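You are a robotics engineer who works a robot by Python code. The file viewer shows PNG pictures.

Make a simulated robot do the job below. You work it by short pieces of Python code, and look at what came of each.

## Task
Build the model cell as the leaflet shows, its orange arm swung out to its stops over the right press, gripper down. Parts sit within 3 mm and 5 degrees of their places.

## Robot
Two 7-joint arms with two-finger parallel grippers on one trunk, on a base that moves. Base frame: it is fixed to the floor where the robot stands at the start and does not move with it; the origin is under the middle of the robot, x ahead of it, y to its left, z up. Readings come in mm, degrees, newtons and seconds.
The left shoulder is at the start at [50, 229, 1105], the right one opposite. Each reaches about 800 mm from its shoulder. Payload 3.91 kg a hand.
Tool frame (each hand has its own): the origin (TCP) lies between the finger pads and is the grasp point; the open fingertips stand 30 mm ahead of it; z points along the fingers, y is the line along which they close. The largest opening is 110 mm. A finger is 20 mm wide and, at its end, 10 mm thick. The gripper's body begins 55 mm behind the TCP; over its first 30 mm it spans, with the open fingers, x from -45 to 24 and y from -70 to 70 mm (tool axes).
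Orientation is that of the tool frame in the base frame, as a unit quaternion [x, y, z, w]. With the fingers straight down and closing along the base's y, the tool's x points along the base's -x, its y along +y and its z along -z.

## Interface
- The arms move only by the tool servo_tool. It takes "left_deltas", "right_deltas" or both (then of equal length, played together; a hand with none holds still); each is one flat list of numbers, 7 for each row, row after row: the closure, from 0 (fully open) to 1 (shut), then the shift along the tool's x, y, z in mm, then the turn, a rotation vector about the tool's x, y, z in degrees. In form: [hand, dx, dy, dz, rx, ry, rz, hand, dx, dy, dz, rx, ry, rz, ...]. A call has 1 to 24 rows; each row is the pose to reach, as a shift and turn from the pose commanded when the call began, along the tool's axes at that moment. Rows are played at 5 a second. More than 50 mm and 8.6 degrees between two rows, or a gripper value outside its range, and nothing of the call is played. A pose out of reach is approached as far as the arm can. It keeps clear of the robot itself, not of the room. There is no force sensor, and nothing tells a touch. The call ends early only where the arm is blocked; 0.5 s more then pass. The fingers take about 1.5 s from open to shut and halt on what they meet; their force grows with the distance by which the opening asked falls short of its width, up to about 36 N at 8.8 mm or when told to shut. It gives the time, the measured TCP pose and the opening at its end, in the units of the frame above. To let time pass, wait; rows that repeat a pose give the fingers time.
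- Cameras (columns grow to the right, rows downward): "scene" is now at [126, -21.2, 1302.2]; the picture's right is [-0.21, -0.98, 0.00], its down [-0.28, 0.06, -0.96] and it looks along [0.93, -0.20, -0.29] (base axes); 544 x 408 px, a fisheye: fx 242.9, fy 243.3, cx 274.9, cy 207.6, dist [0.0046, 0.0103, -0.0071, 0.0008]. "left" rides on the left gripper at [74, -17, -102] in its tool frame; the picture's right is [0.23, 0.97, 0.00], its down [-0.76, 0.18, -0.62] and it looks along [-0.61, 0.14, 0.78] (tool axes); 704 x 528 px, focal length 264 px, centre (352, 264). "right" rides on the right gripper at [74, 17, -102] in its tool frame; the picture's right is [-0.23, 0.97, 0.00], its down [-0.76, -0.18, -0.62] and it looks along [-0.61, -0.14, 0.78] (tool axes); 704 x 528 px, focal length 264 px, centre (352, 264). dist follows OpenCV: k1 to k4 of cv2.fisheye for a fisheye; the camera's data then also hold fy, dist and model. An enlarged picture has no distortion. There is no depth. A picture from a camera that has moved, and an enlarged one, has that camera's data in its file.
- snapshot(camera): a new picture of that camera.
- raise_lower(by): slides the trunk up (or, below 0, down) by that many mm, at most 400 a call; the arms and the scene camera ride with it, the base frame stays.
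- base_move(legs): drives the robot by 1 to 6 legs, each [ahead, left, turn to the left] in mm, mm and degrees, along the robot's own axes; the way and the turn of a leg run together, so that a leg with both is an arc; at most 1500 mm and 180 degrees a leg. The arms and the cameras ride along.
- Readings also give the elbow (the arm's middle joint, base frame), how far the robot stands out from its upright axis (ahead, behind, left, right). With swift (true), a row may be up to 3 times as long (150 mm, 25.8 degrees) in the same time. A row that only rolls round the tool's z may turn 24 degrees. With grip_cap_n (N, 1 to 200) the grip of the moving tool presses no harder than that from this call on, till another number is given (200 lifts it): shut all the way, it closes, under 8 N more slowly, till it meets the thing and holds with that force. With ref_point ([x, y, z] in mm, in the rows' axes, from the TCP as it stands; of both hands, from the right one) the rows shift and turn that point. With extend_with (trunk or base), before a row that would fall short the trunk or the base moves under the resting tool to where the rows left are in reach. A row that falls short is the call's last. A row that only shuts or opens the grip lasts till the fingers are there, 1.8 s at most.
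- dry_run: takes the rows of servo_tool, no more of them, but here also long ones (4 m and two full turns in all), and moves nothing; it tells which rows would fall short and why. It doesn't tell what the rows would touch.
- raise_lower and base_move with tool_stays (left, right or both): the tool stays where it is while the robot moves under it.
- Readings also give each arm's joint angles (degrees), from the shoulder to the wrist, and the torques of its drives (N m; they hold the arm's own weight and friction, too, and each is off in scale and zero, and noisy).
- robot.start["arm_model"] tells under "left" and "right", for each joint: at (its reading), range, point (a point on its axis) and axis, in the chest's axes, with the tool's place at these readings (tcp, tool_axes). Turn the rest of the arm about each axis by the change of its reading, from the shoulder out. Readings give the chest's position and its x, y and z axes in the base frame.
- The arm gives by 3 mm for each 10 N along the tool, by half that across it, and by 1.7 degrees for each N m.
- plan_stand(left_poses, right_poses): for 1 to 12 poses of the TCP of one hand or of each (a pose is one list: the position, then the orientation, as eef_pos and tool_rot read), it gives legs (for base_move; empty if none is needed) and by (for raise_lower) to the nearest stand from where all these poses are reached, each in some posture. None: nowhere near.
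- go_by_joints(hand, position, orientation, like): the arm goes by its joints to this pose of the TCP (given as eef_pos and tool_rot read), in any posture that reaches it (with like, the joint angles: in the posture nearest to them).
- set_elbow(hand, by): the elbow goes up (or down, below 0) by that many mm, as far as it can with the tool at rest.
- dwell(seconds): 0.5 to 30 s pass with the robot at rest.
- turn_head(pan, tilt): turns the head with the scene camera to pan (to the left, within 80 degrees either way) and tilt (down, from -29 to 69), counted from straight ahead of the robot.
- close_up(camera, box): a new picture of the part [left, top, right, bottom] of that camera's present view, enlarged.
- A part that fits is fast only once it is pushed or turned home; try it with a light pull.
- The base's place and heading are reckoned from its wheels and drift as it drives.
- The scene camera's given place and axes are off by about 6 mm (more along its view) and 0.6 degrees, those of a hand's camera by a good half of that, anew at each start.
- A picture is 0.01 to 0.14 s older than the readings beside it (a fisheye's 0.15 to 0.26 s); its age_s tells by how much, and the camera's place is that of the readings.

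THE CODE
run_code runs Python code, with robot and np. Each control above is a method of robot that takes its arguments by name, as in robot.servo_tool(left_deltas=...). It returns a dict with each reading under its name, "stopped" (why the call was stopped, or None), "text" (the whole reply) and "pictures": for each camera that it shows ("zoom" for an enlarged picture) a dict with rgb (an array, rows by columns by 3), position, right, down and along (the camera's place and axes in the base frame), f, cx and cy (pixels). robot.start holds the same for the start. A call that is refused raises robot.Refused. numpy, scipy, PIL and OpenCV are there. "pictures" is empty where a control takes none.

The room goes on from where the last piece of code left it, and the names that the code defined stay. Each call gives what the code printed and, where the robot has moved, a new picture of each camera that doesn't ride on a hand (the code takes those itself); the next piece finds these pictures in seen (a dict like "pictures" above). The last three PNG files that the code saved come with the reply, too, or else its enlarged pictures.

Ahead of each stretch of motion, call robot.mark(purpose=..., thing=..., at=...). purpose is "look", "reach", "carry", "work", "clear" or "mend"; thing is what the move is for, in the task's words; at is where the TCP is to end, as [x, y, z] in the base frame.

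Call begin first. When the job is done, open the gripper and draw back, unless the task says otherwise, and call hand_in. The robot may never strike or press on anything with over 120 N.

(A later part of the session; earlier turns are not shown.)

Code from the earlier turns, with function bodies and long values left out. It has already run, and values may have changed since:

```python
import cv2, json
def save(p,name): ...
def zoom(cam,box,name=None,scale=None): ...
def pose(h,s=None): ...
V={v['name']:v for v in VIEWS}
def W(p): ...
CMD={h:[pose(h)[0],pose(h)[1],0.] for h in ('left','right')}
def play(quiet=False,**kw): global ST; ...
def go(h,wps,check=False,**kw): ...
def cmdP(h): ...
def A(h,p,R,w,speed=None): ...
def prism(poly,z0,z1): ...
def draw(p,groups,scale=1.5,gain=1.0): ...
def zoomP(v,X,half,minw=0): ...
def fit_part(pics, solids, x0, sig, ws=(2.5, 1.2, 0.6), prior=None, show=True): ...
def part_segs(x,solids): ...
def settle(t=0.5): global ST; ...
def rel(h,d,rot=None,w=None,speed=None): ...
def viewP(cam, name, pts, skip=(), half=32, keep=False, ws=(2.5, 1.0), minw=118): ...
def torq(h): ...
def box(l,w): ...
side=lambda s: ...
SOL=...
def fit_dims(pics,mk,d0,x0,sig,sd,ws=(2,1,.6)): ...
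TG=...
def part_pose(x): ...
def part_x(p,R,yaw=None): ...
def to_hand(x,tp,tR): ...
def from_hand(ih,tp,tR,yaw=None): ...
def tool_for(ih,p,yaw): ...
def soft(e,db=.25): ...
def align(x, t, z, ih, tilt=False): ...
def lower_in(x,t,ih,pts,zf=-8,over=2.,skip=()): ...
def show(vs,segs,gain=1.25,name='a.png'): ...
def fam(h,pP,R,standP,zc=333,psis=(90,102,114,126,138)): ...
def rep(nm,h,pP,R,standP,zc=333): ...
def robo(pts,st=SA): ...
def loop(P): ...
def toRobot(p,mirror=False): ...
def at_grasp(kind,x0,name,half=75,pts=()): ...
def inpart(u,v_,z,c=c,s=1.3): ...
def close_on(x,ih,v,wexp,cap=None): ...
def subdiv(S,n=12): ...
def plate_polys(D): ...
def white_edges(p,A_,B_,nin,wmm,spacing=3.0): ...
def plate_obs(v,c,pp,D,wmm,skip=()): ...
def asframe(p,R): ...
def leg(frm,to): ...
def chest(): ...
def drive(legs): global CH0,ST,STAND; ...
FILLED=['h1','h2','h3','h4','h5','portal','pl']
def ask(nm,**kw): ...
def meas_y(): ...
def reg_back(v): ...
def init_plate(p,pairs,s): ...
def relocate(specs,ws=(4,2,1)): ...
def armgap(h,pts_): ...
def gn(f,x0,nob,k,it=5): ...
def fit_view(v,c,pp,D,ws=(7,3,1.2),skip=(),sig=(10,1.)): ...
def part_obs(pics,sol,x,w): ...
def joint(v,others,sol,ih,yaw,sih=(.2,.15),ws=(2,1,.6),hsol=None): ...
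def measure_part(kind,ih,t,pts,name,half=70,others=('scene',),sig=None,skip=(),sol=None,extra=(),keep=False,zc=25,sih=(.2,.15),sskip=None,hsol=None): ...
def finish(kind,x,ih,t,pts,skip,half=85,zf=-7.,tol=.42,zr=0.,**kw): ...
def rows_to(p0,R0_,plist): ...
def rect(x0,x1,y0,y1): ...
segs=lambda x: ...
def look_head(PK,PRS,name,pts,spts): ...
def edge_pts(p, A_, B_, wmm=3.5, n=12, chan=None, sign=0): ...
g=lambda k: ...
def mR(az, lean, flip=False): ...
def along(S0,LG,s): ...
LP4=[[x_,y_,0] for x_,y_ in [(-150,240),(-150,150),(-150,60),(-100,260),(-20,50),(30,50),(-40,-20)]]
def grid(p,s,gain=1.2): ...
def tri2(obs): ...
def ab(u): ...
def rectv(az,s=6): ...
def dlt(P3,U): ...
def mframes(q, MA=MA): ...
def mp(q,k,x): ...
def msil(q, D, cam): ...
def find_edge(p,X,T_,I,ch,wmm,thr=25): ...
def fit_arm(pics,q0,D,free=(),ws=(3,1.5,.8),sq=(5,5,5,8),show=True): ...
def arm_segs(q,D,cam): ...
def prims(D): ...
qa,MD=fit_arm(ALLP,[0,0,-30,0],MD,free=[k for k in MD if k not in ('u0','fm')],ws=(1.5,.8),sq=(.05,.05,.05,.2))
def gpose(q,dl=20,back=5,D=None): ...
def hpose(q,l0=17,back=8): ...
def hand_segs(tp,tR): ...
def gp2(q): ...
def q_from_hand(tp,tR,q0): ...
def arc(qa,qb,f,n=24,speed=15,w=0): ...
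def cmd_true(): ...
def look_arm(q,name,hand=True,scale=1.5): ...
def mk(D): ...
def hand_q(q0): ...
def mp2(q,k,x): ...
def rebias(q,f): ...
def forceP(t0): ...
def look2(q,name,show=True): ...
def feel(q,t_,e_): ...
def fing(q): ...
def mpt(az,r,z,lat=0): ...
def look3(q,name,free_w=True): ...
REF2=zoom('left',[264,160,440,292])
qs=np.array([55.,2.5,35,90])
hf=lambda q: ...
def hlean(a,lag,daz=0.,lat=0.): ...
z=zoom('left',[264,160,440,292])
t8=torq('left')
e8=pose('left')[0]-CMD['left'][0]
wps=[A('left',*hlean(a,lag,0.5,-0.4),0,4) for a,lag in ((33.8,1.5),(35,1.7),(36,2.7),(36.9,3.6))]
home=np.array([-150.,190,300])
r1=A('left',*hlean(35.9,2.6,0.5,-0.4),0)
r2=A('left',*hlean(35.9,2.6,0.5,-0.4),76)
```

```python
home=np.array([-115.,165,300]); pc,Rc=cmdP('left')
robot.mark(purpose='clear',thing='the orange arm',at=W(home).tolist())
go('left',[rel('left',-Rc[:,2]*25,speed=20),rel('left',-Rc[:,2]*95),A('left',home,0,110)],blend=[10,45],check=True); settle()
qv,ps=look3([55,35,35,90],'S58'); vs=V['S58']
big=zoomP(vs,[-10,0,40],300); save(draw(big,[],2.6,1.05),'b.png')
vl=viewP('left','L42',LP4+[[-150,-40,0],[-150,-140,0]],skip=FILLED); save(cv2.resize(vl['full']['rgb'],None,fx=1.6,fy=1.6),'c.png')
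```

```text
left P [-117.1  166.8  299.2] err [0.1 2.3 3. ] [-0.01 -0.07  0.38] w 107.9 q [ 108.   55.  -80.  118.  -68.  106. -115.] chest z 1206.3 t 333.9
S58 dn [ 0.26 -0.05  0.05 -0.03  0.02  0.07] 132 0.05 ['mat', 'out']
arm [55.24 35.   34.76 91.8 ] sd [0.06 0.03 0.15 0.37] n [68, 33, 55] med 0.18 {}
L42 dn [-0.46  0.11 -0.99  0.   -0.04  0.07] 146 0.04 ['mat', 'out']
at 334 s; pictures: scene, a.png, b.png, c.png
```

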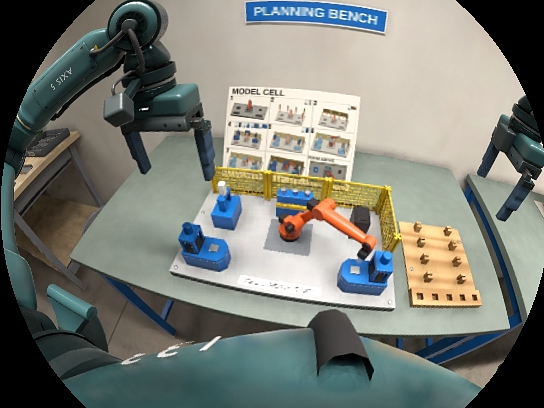

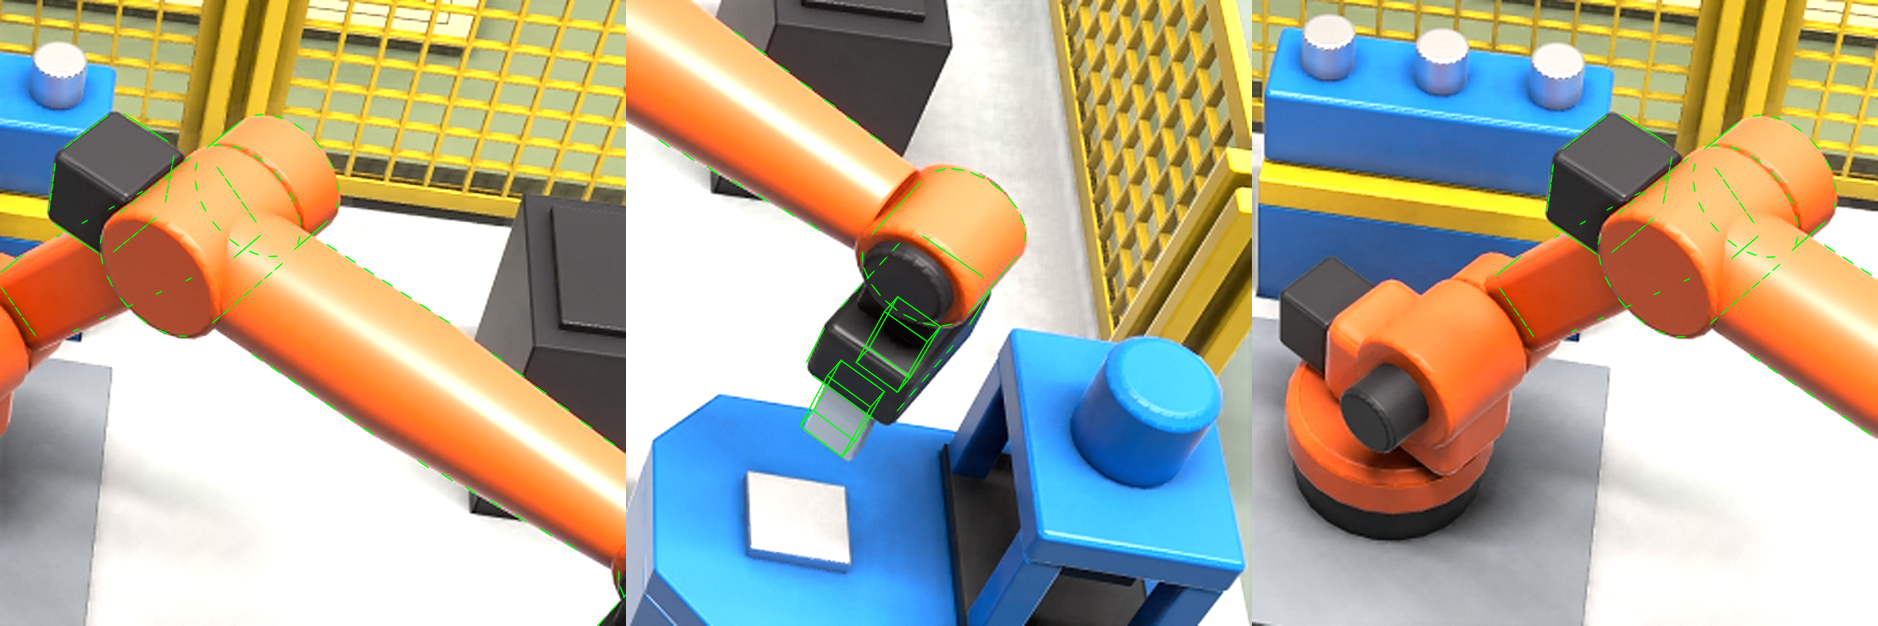

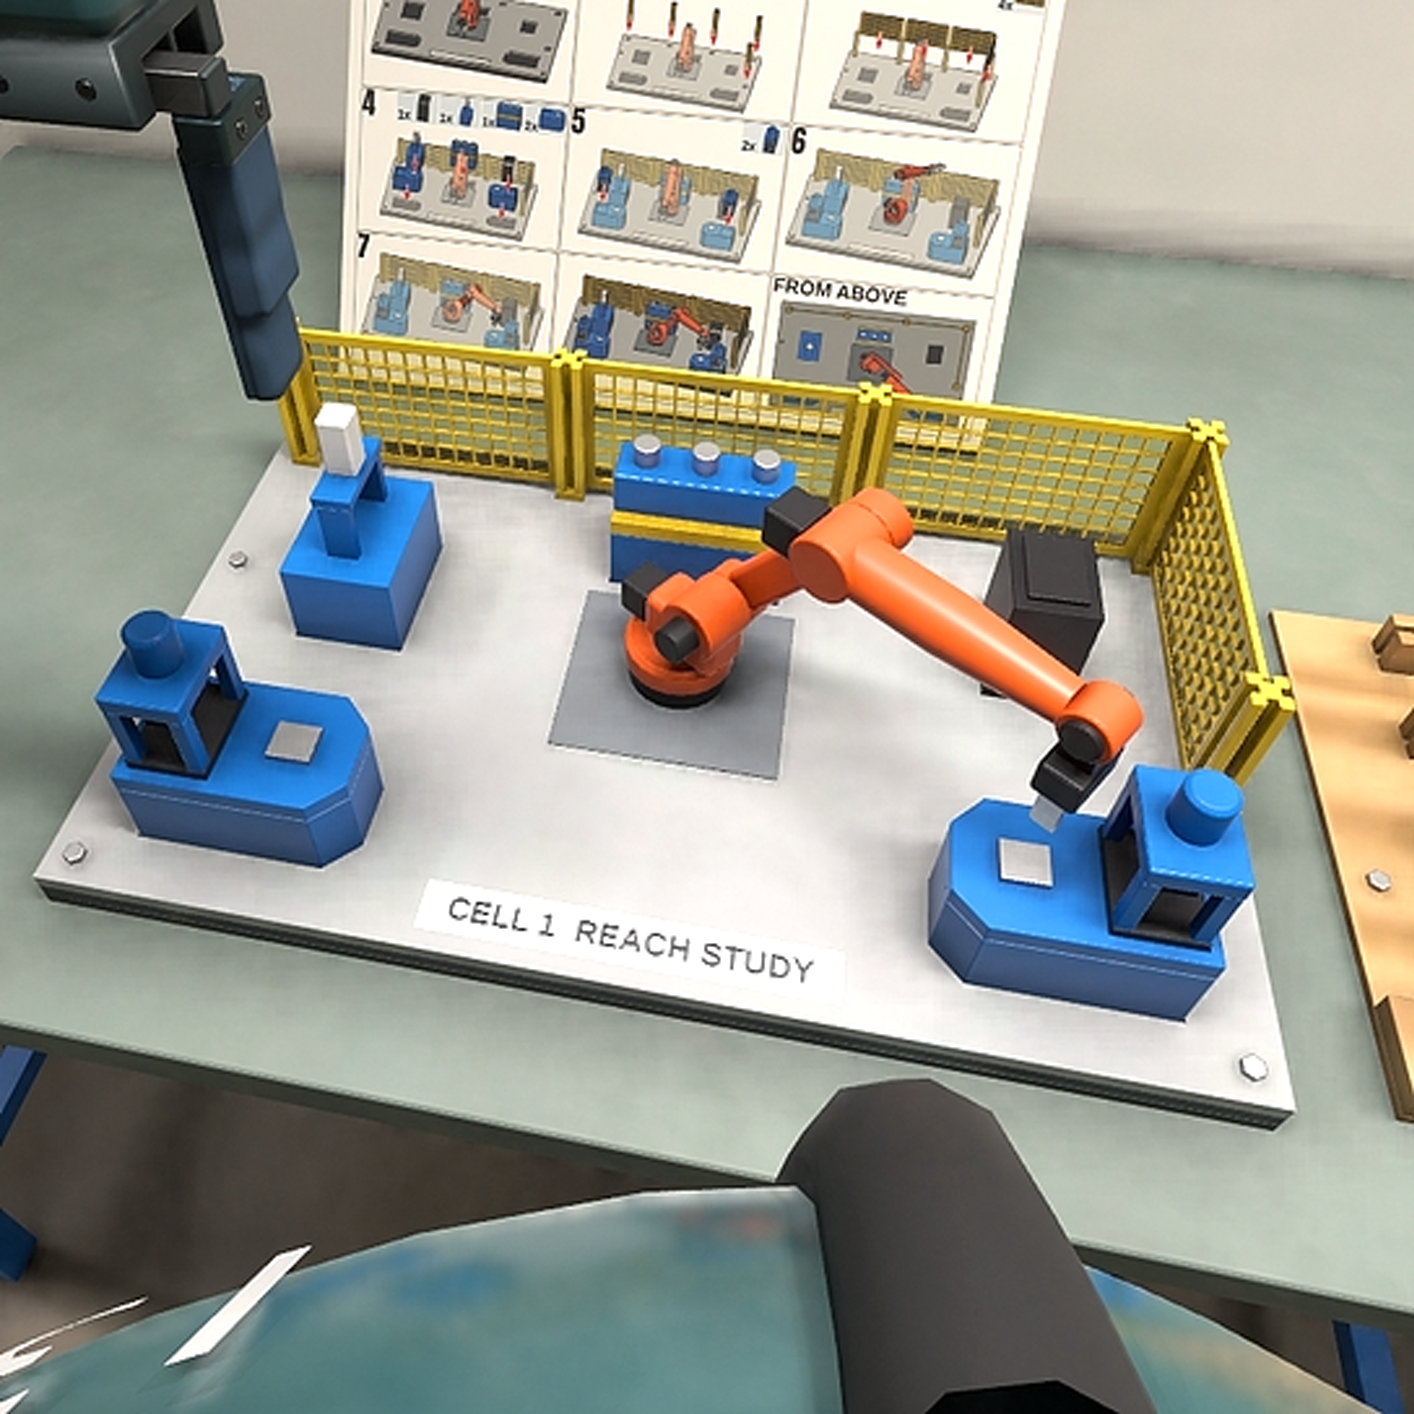

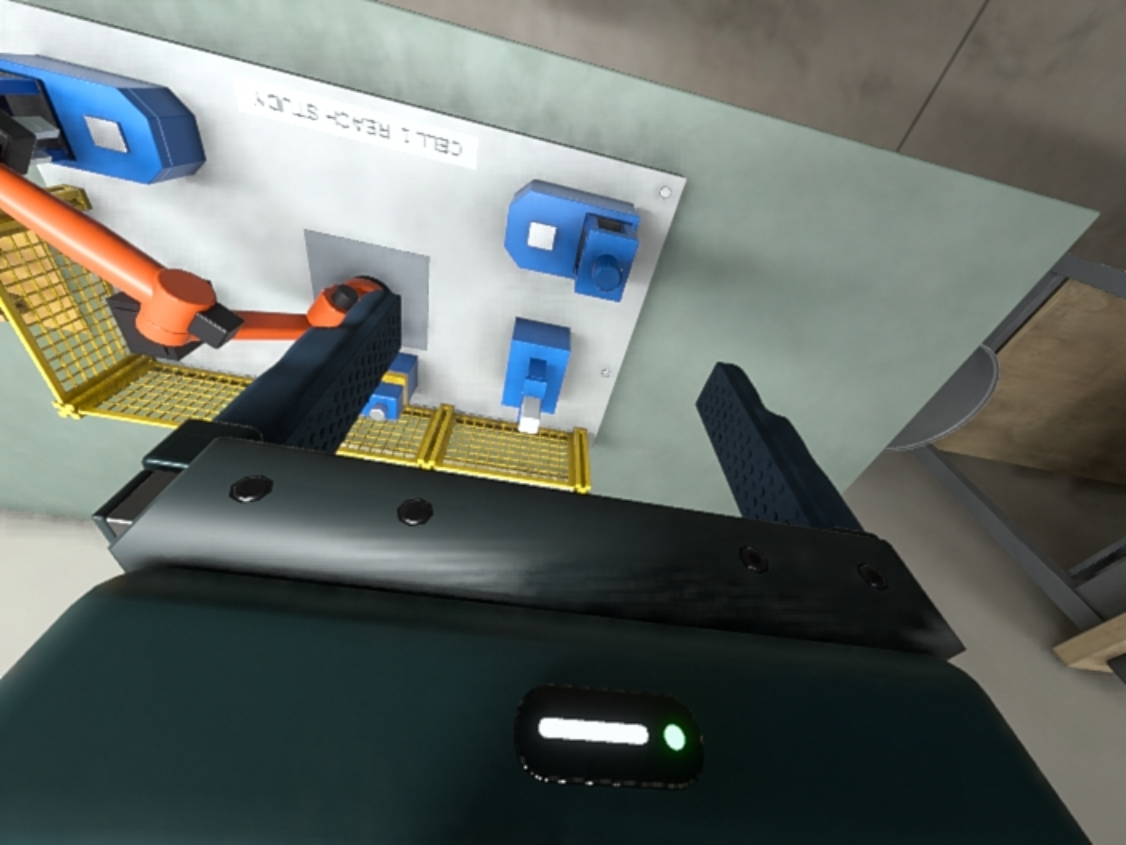

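```python
settle(4); qv2,ps=look3([55,35,35,90],'S59'); print('change',qv2-qv); vs=V['S59']
vl=viewP('left','L43',LP4+[[-150,-40,0],[-150,-140,0]],skip=FILLED); vr=viewP('right','R31',[[x_,y_,0] for x_,y_ in [(-150,-240),(-100,-260),(-150,-100),(60,-260),(-150,-170)]],skip=FILLED)
EXP={'portal':('portal',[*TG['portal'][:2],-7,0,0,0,TG['portal'][2]],vl),'yellow':('yellow',[*TG['yellow'][:2],-7,0,0,0,TG['yellow'][2]],None),'black':('black',[*TG['black'][:2],-7,0,0,0,TG['black'][2]],vr),
 'pl':('press',[*TG['pl'][:2],-7,0,0,0,-90],vl),'pr':('press',[*TG['pr'][:2],-7,0,0,0,90],vr),'hl':('head',[-96.35,201.5,39,0,0,0,0],vl),'hr':('head',[-96.35,-201.5,39,0,0,0,0],vr)}
SG=[]
for k,(kind,x0,w) in EXP.items():
    x0=np.array(x0,float); pics=[zoomP(u,x0[:3]+[0,0,35],70) for u in (vs,w) if u is not None]; SG+=list(part_segs(x0,SOL[kind]))
    try: x=fit_part(pics,SOL[kind],x0,[2,2,2,1,1,2],ws=(2,1,.6),show=False); print(k,'off place (mm, deg)',(x-x0)[:6].round(1))
    except Exception as e: print(k,e)
for c_ in [(131.5,240),(131.5,80),(131.5,-80),(131.5,-240),(-28.4,-240)]: SG+=list(prism(rect(c_[0]-7.75,c_[0]+7.75,c_[1]-7.75,c_[1]+7.75),0,95))
save(draw(zoomP(vs,[40,140,45],150),[(SG,(255,0,0))],2.2,1.1),'b.png'); save(draw(zoomP(vs,[10,-150,45],160),[(SG,(255,0,0))],2.2,1.1),'c.png')
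```

```text
S59 dn [ 0.26 -0.08  0.01 -0.03  0.02  0.07] 132 0.06 ['mat', 'out']
arm [55.26 35.03 34.76 91.95] sd [0.06 0.03 0.15 0.37] n [67, 33, 56] med 0.18 {}
change [ 0.02  0.03 -0.    0.15]
L43 dn [-0.54  0.19 -1.   -0.   -0.04  0.07] 146 0.05 ['mat', 'out']
R31 dn [-0.57 -0.34 -0.62  0.02 -0.1  -0.  ] 95 0.04 ['mat', 'out']
portal off place (mm, deg) [ 0.5 -0.1  1.  -0.1 -0.1 -0.1]
yellow off place (mm, deg) [ 0.1 -0.3 -0.   0.  -0.   0.1]
black off place (mm, deg) [-0.5 -0.2 -0.4 -0.3 -0.   0.2]
pl off place (mm, deg) [ 0.1 -0.5  0.5  0.5  0.2  0.4]
pr off place (mm, deg) [-0.3 -0.4  1.5 -0.   0.9  0.1]
hl off place (mm, deg) [ 0.5 -0.2 -0.7  0.3  0.5  0. ]
hr off place (mm, deg) [-1.1  1.3  1.   0.1  0.   0.2]
at 338 s; pictures: scene, a.png, b.png, c.png
```

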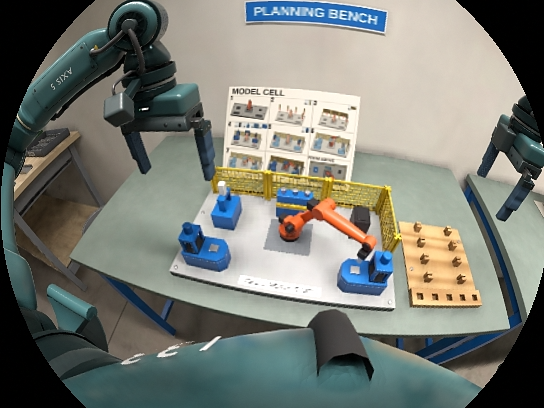

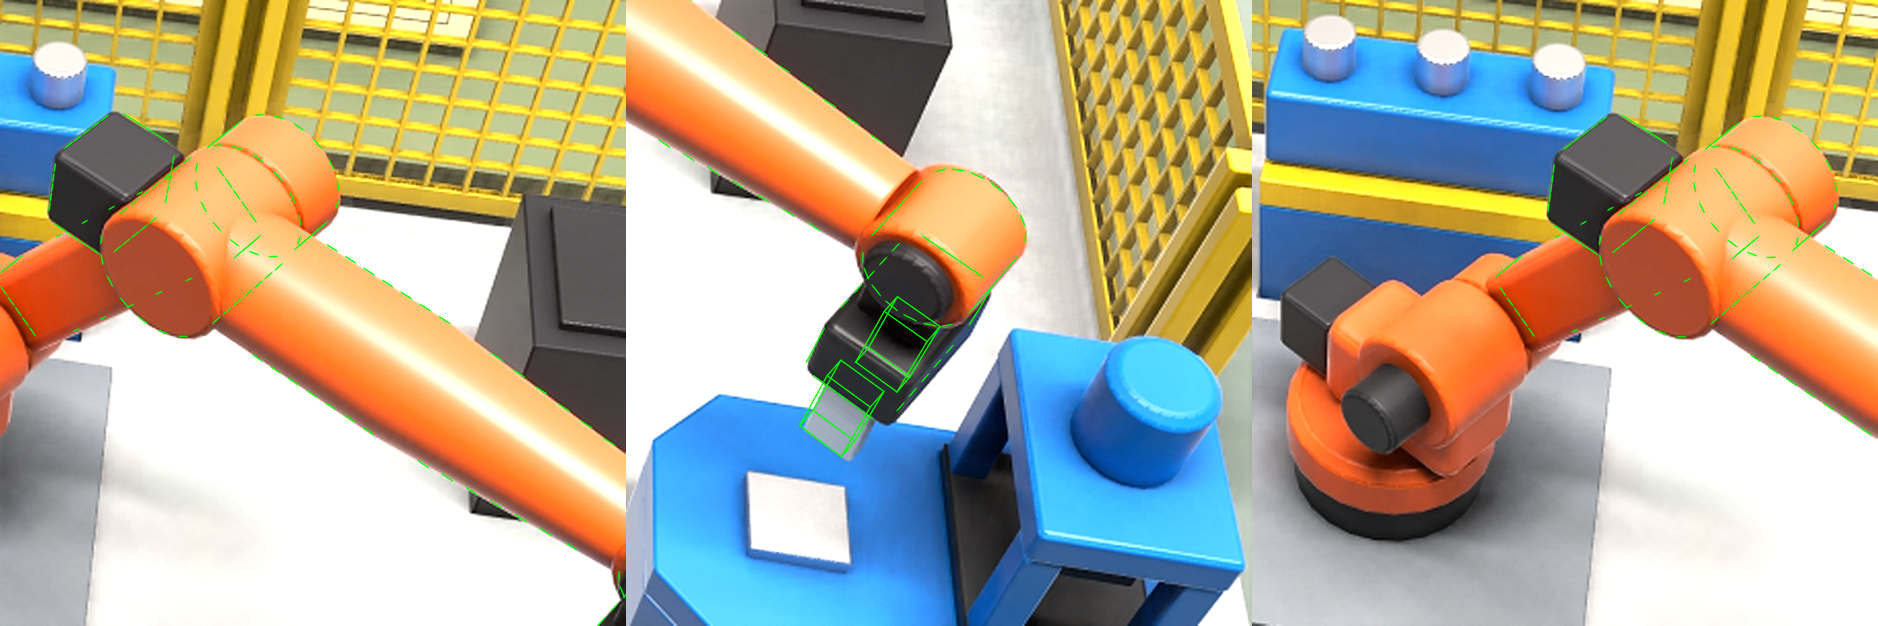

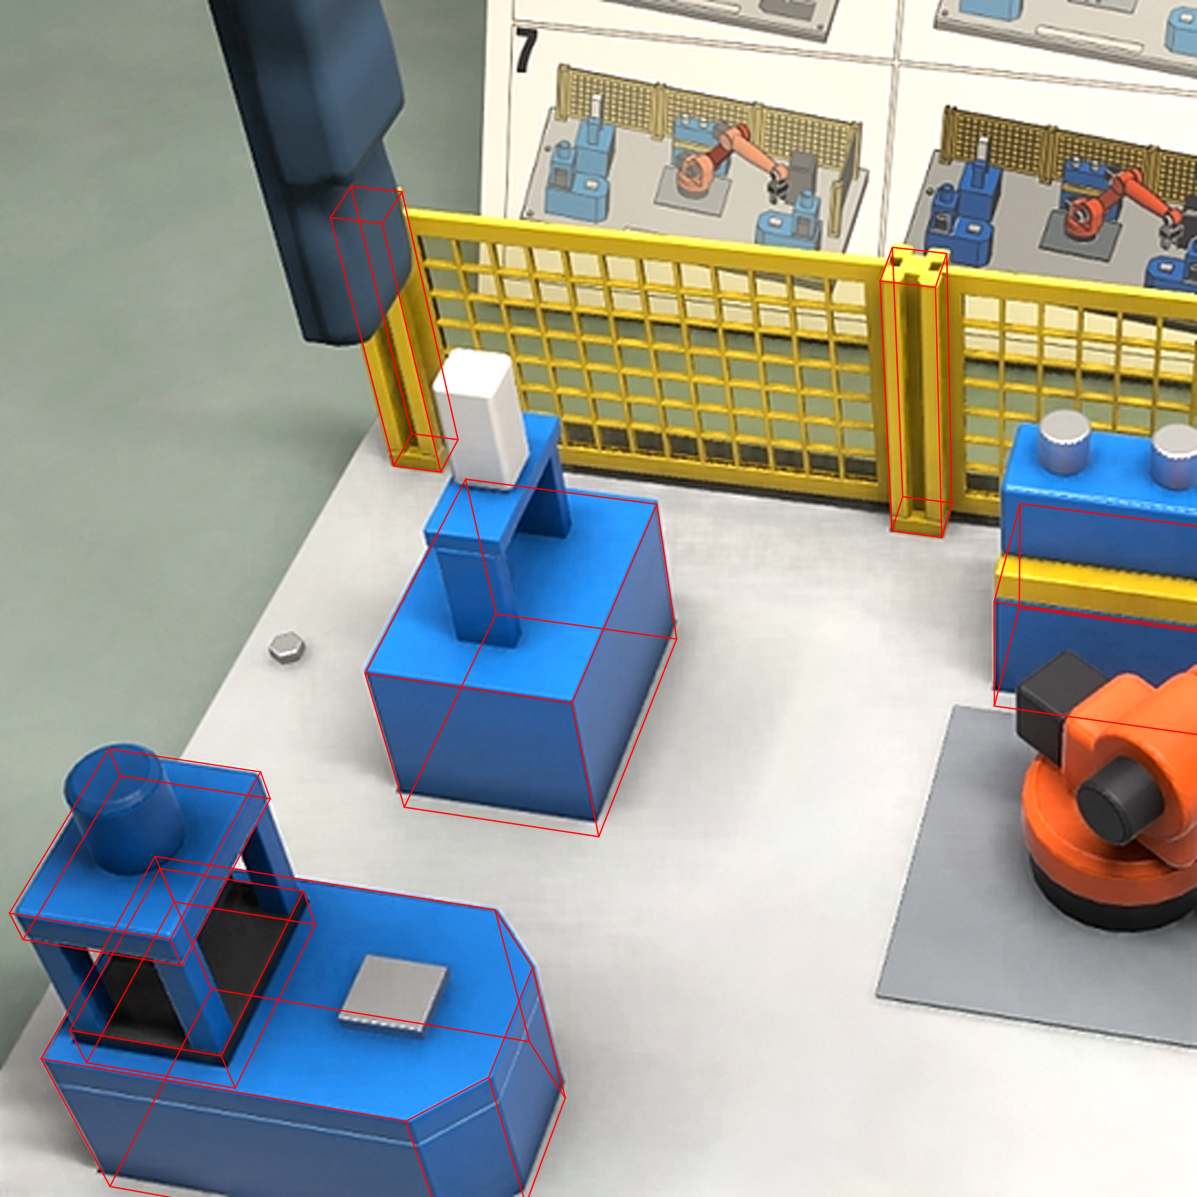

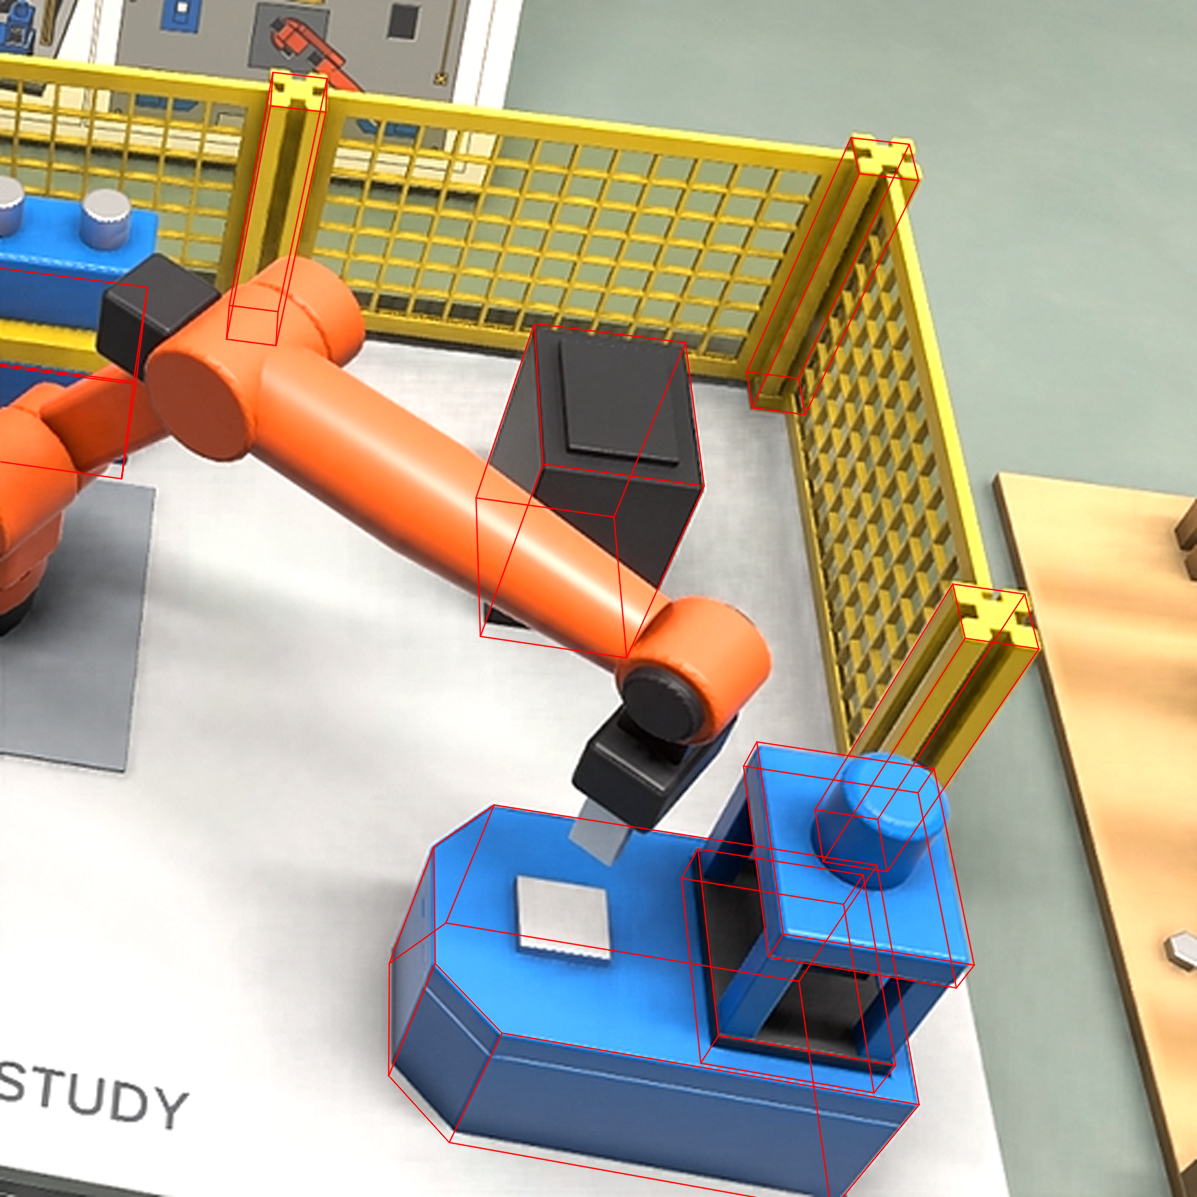

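Request:
hand_in()

```text
Handed in.
```

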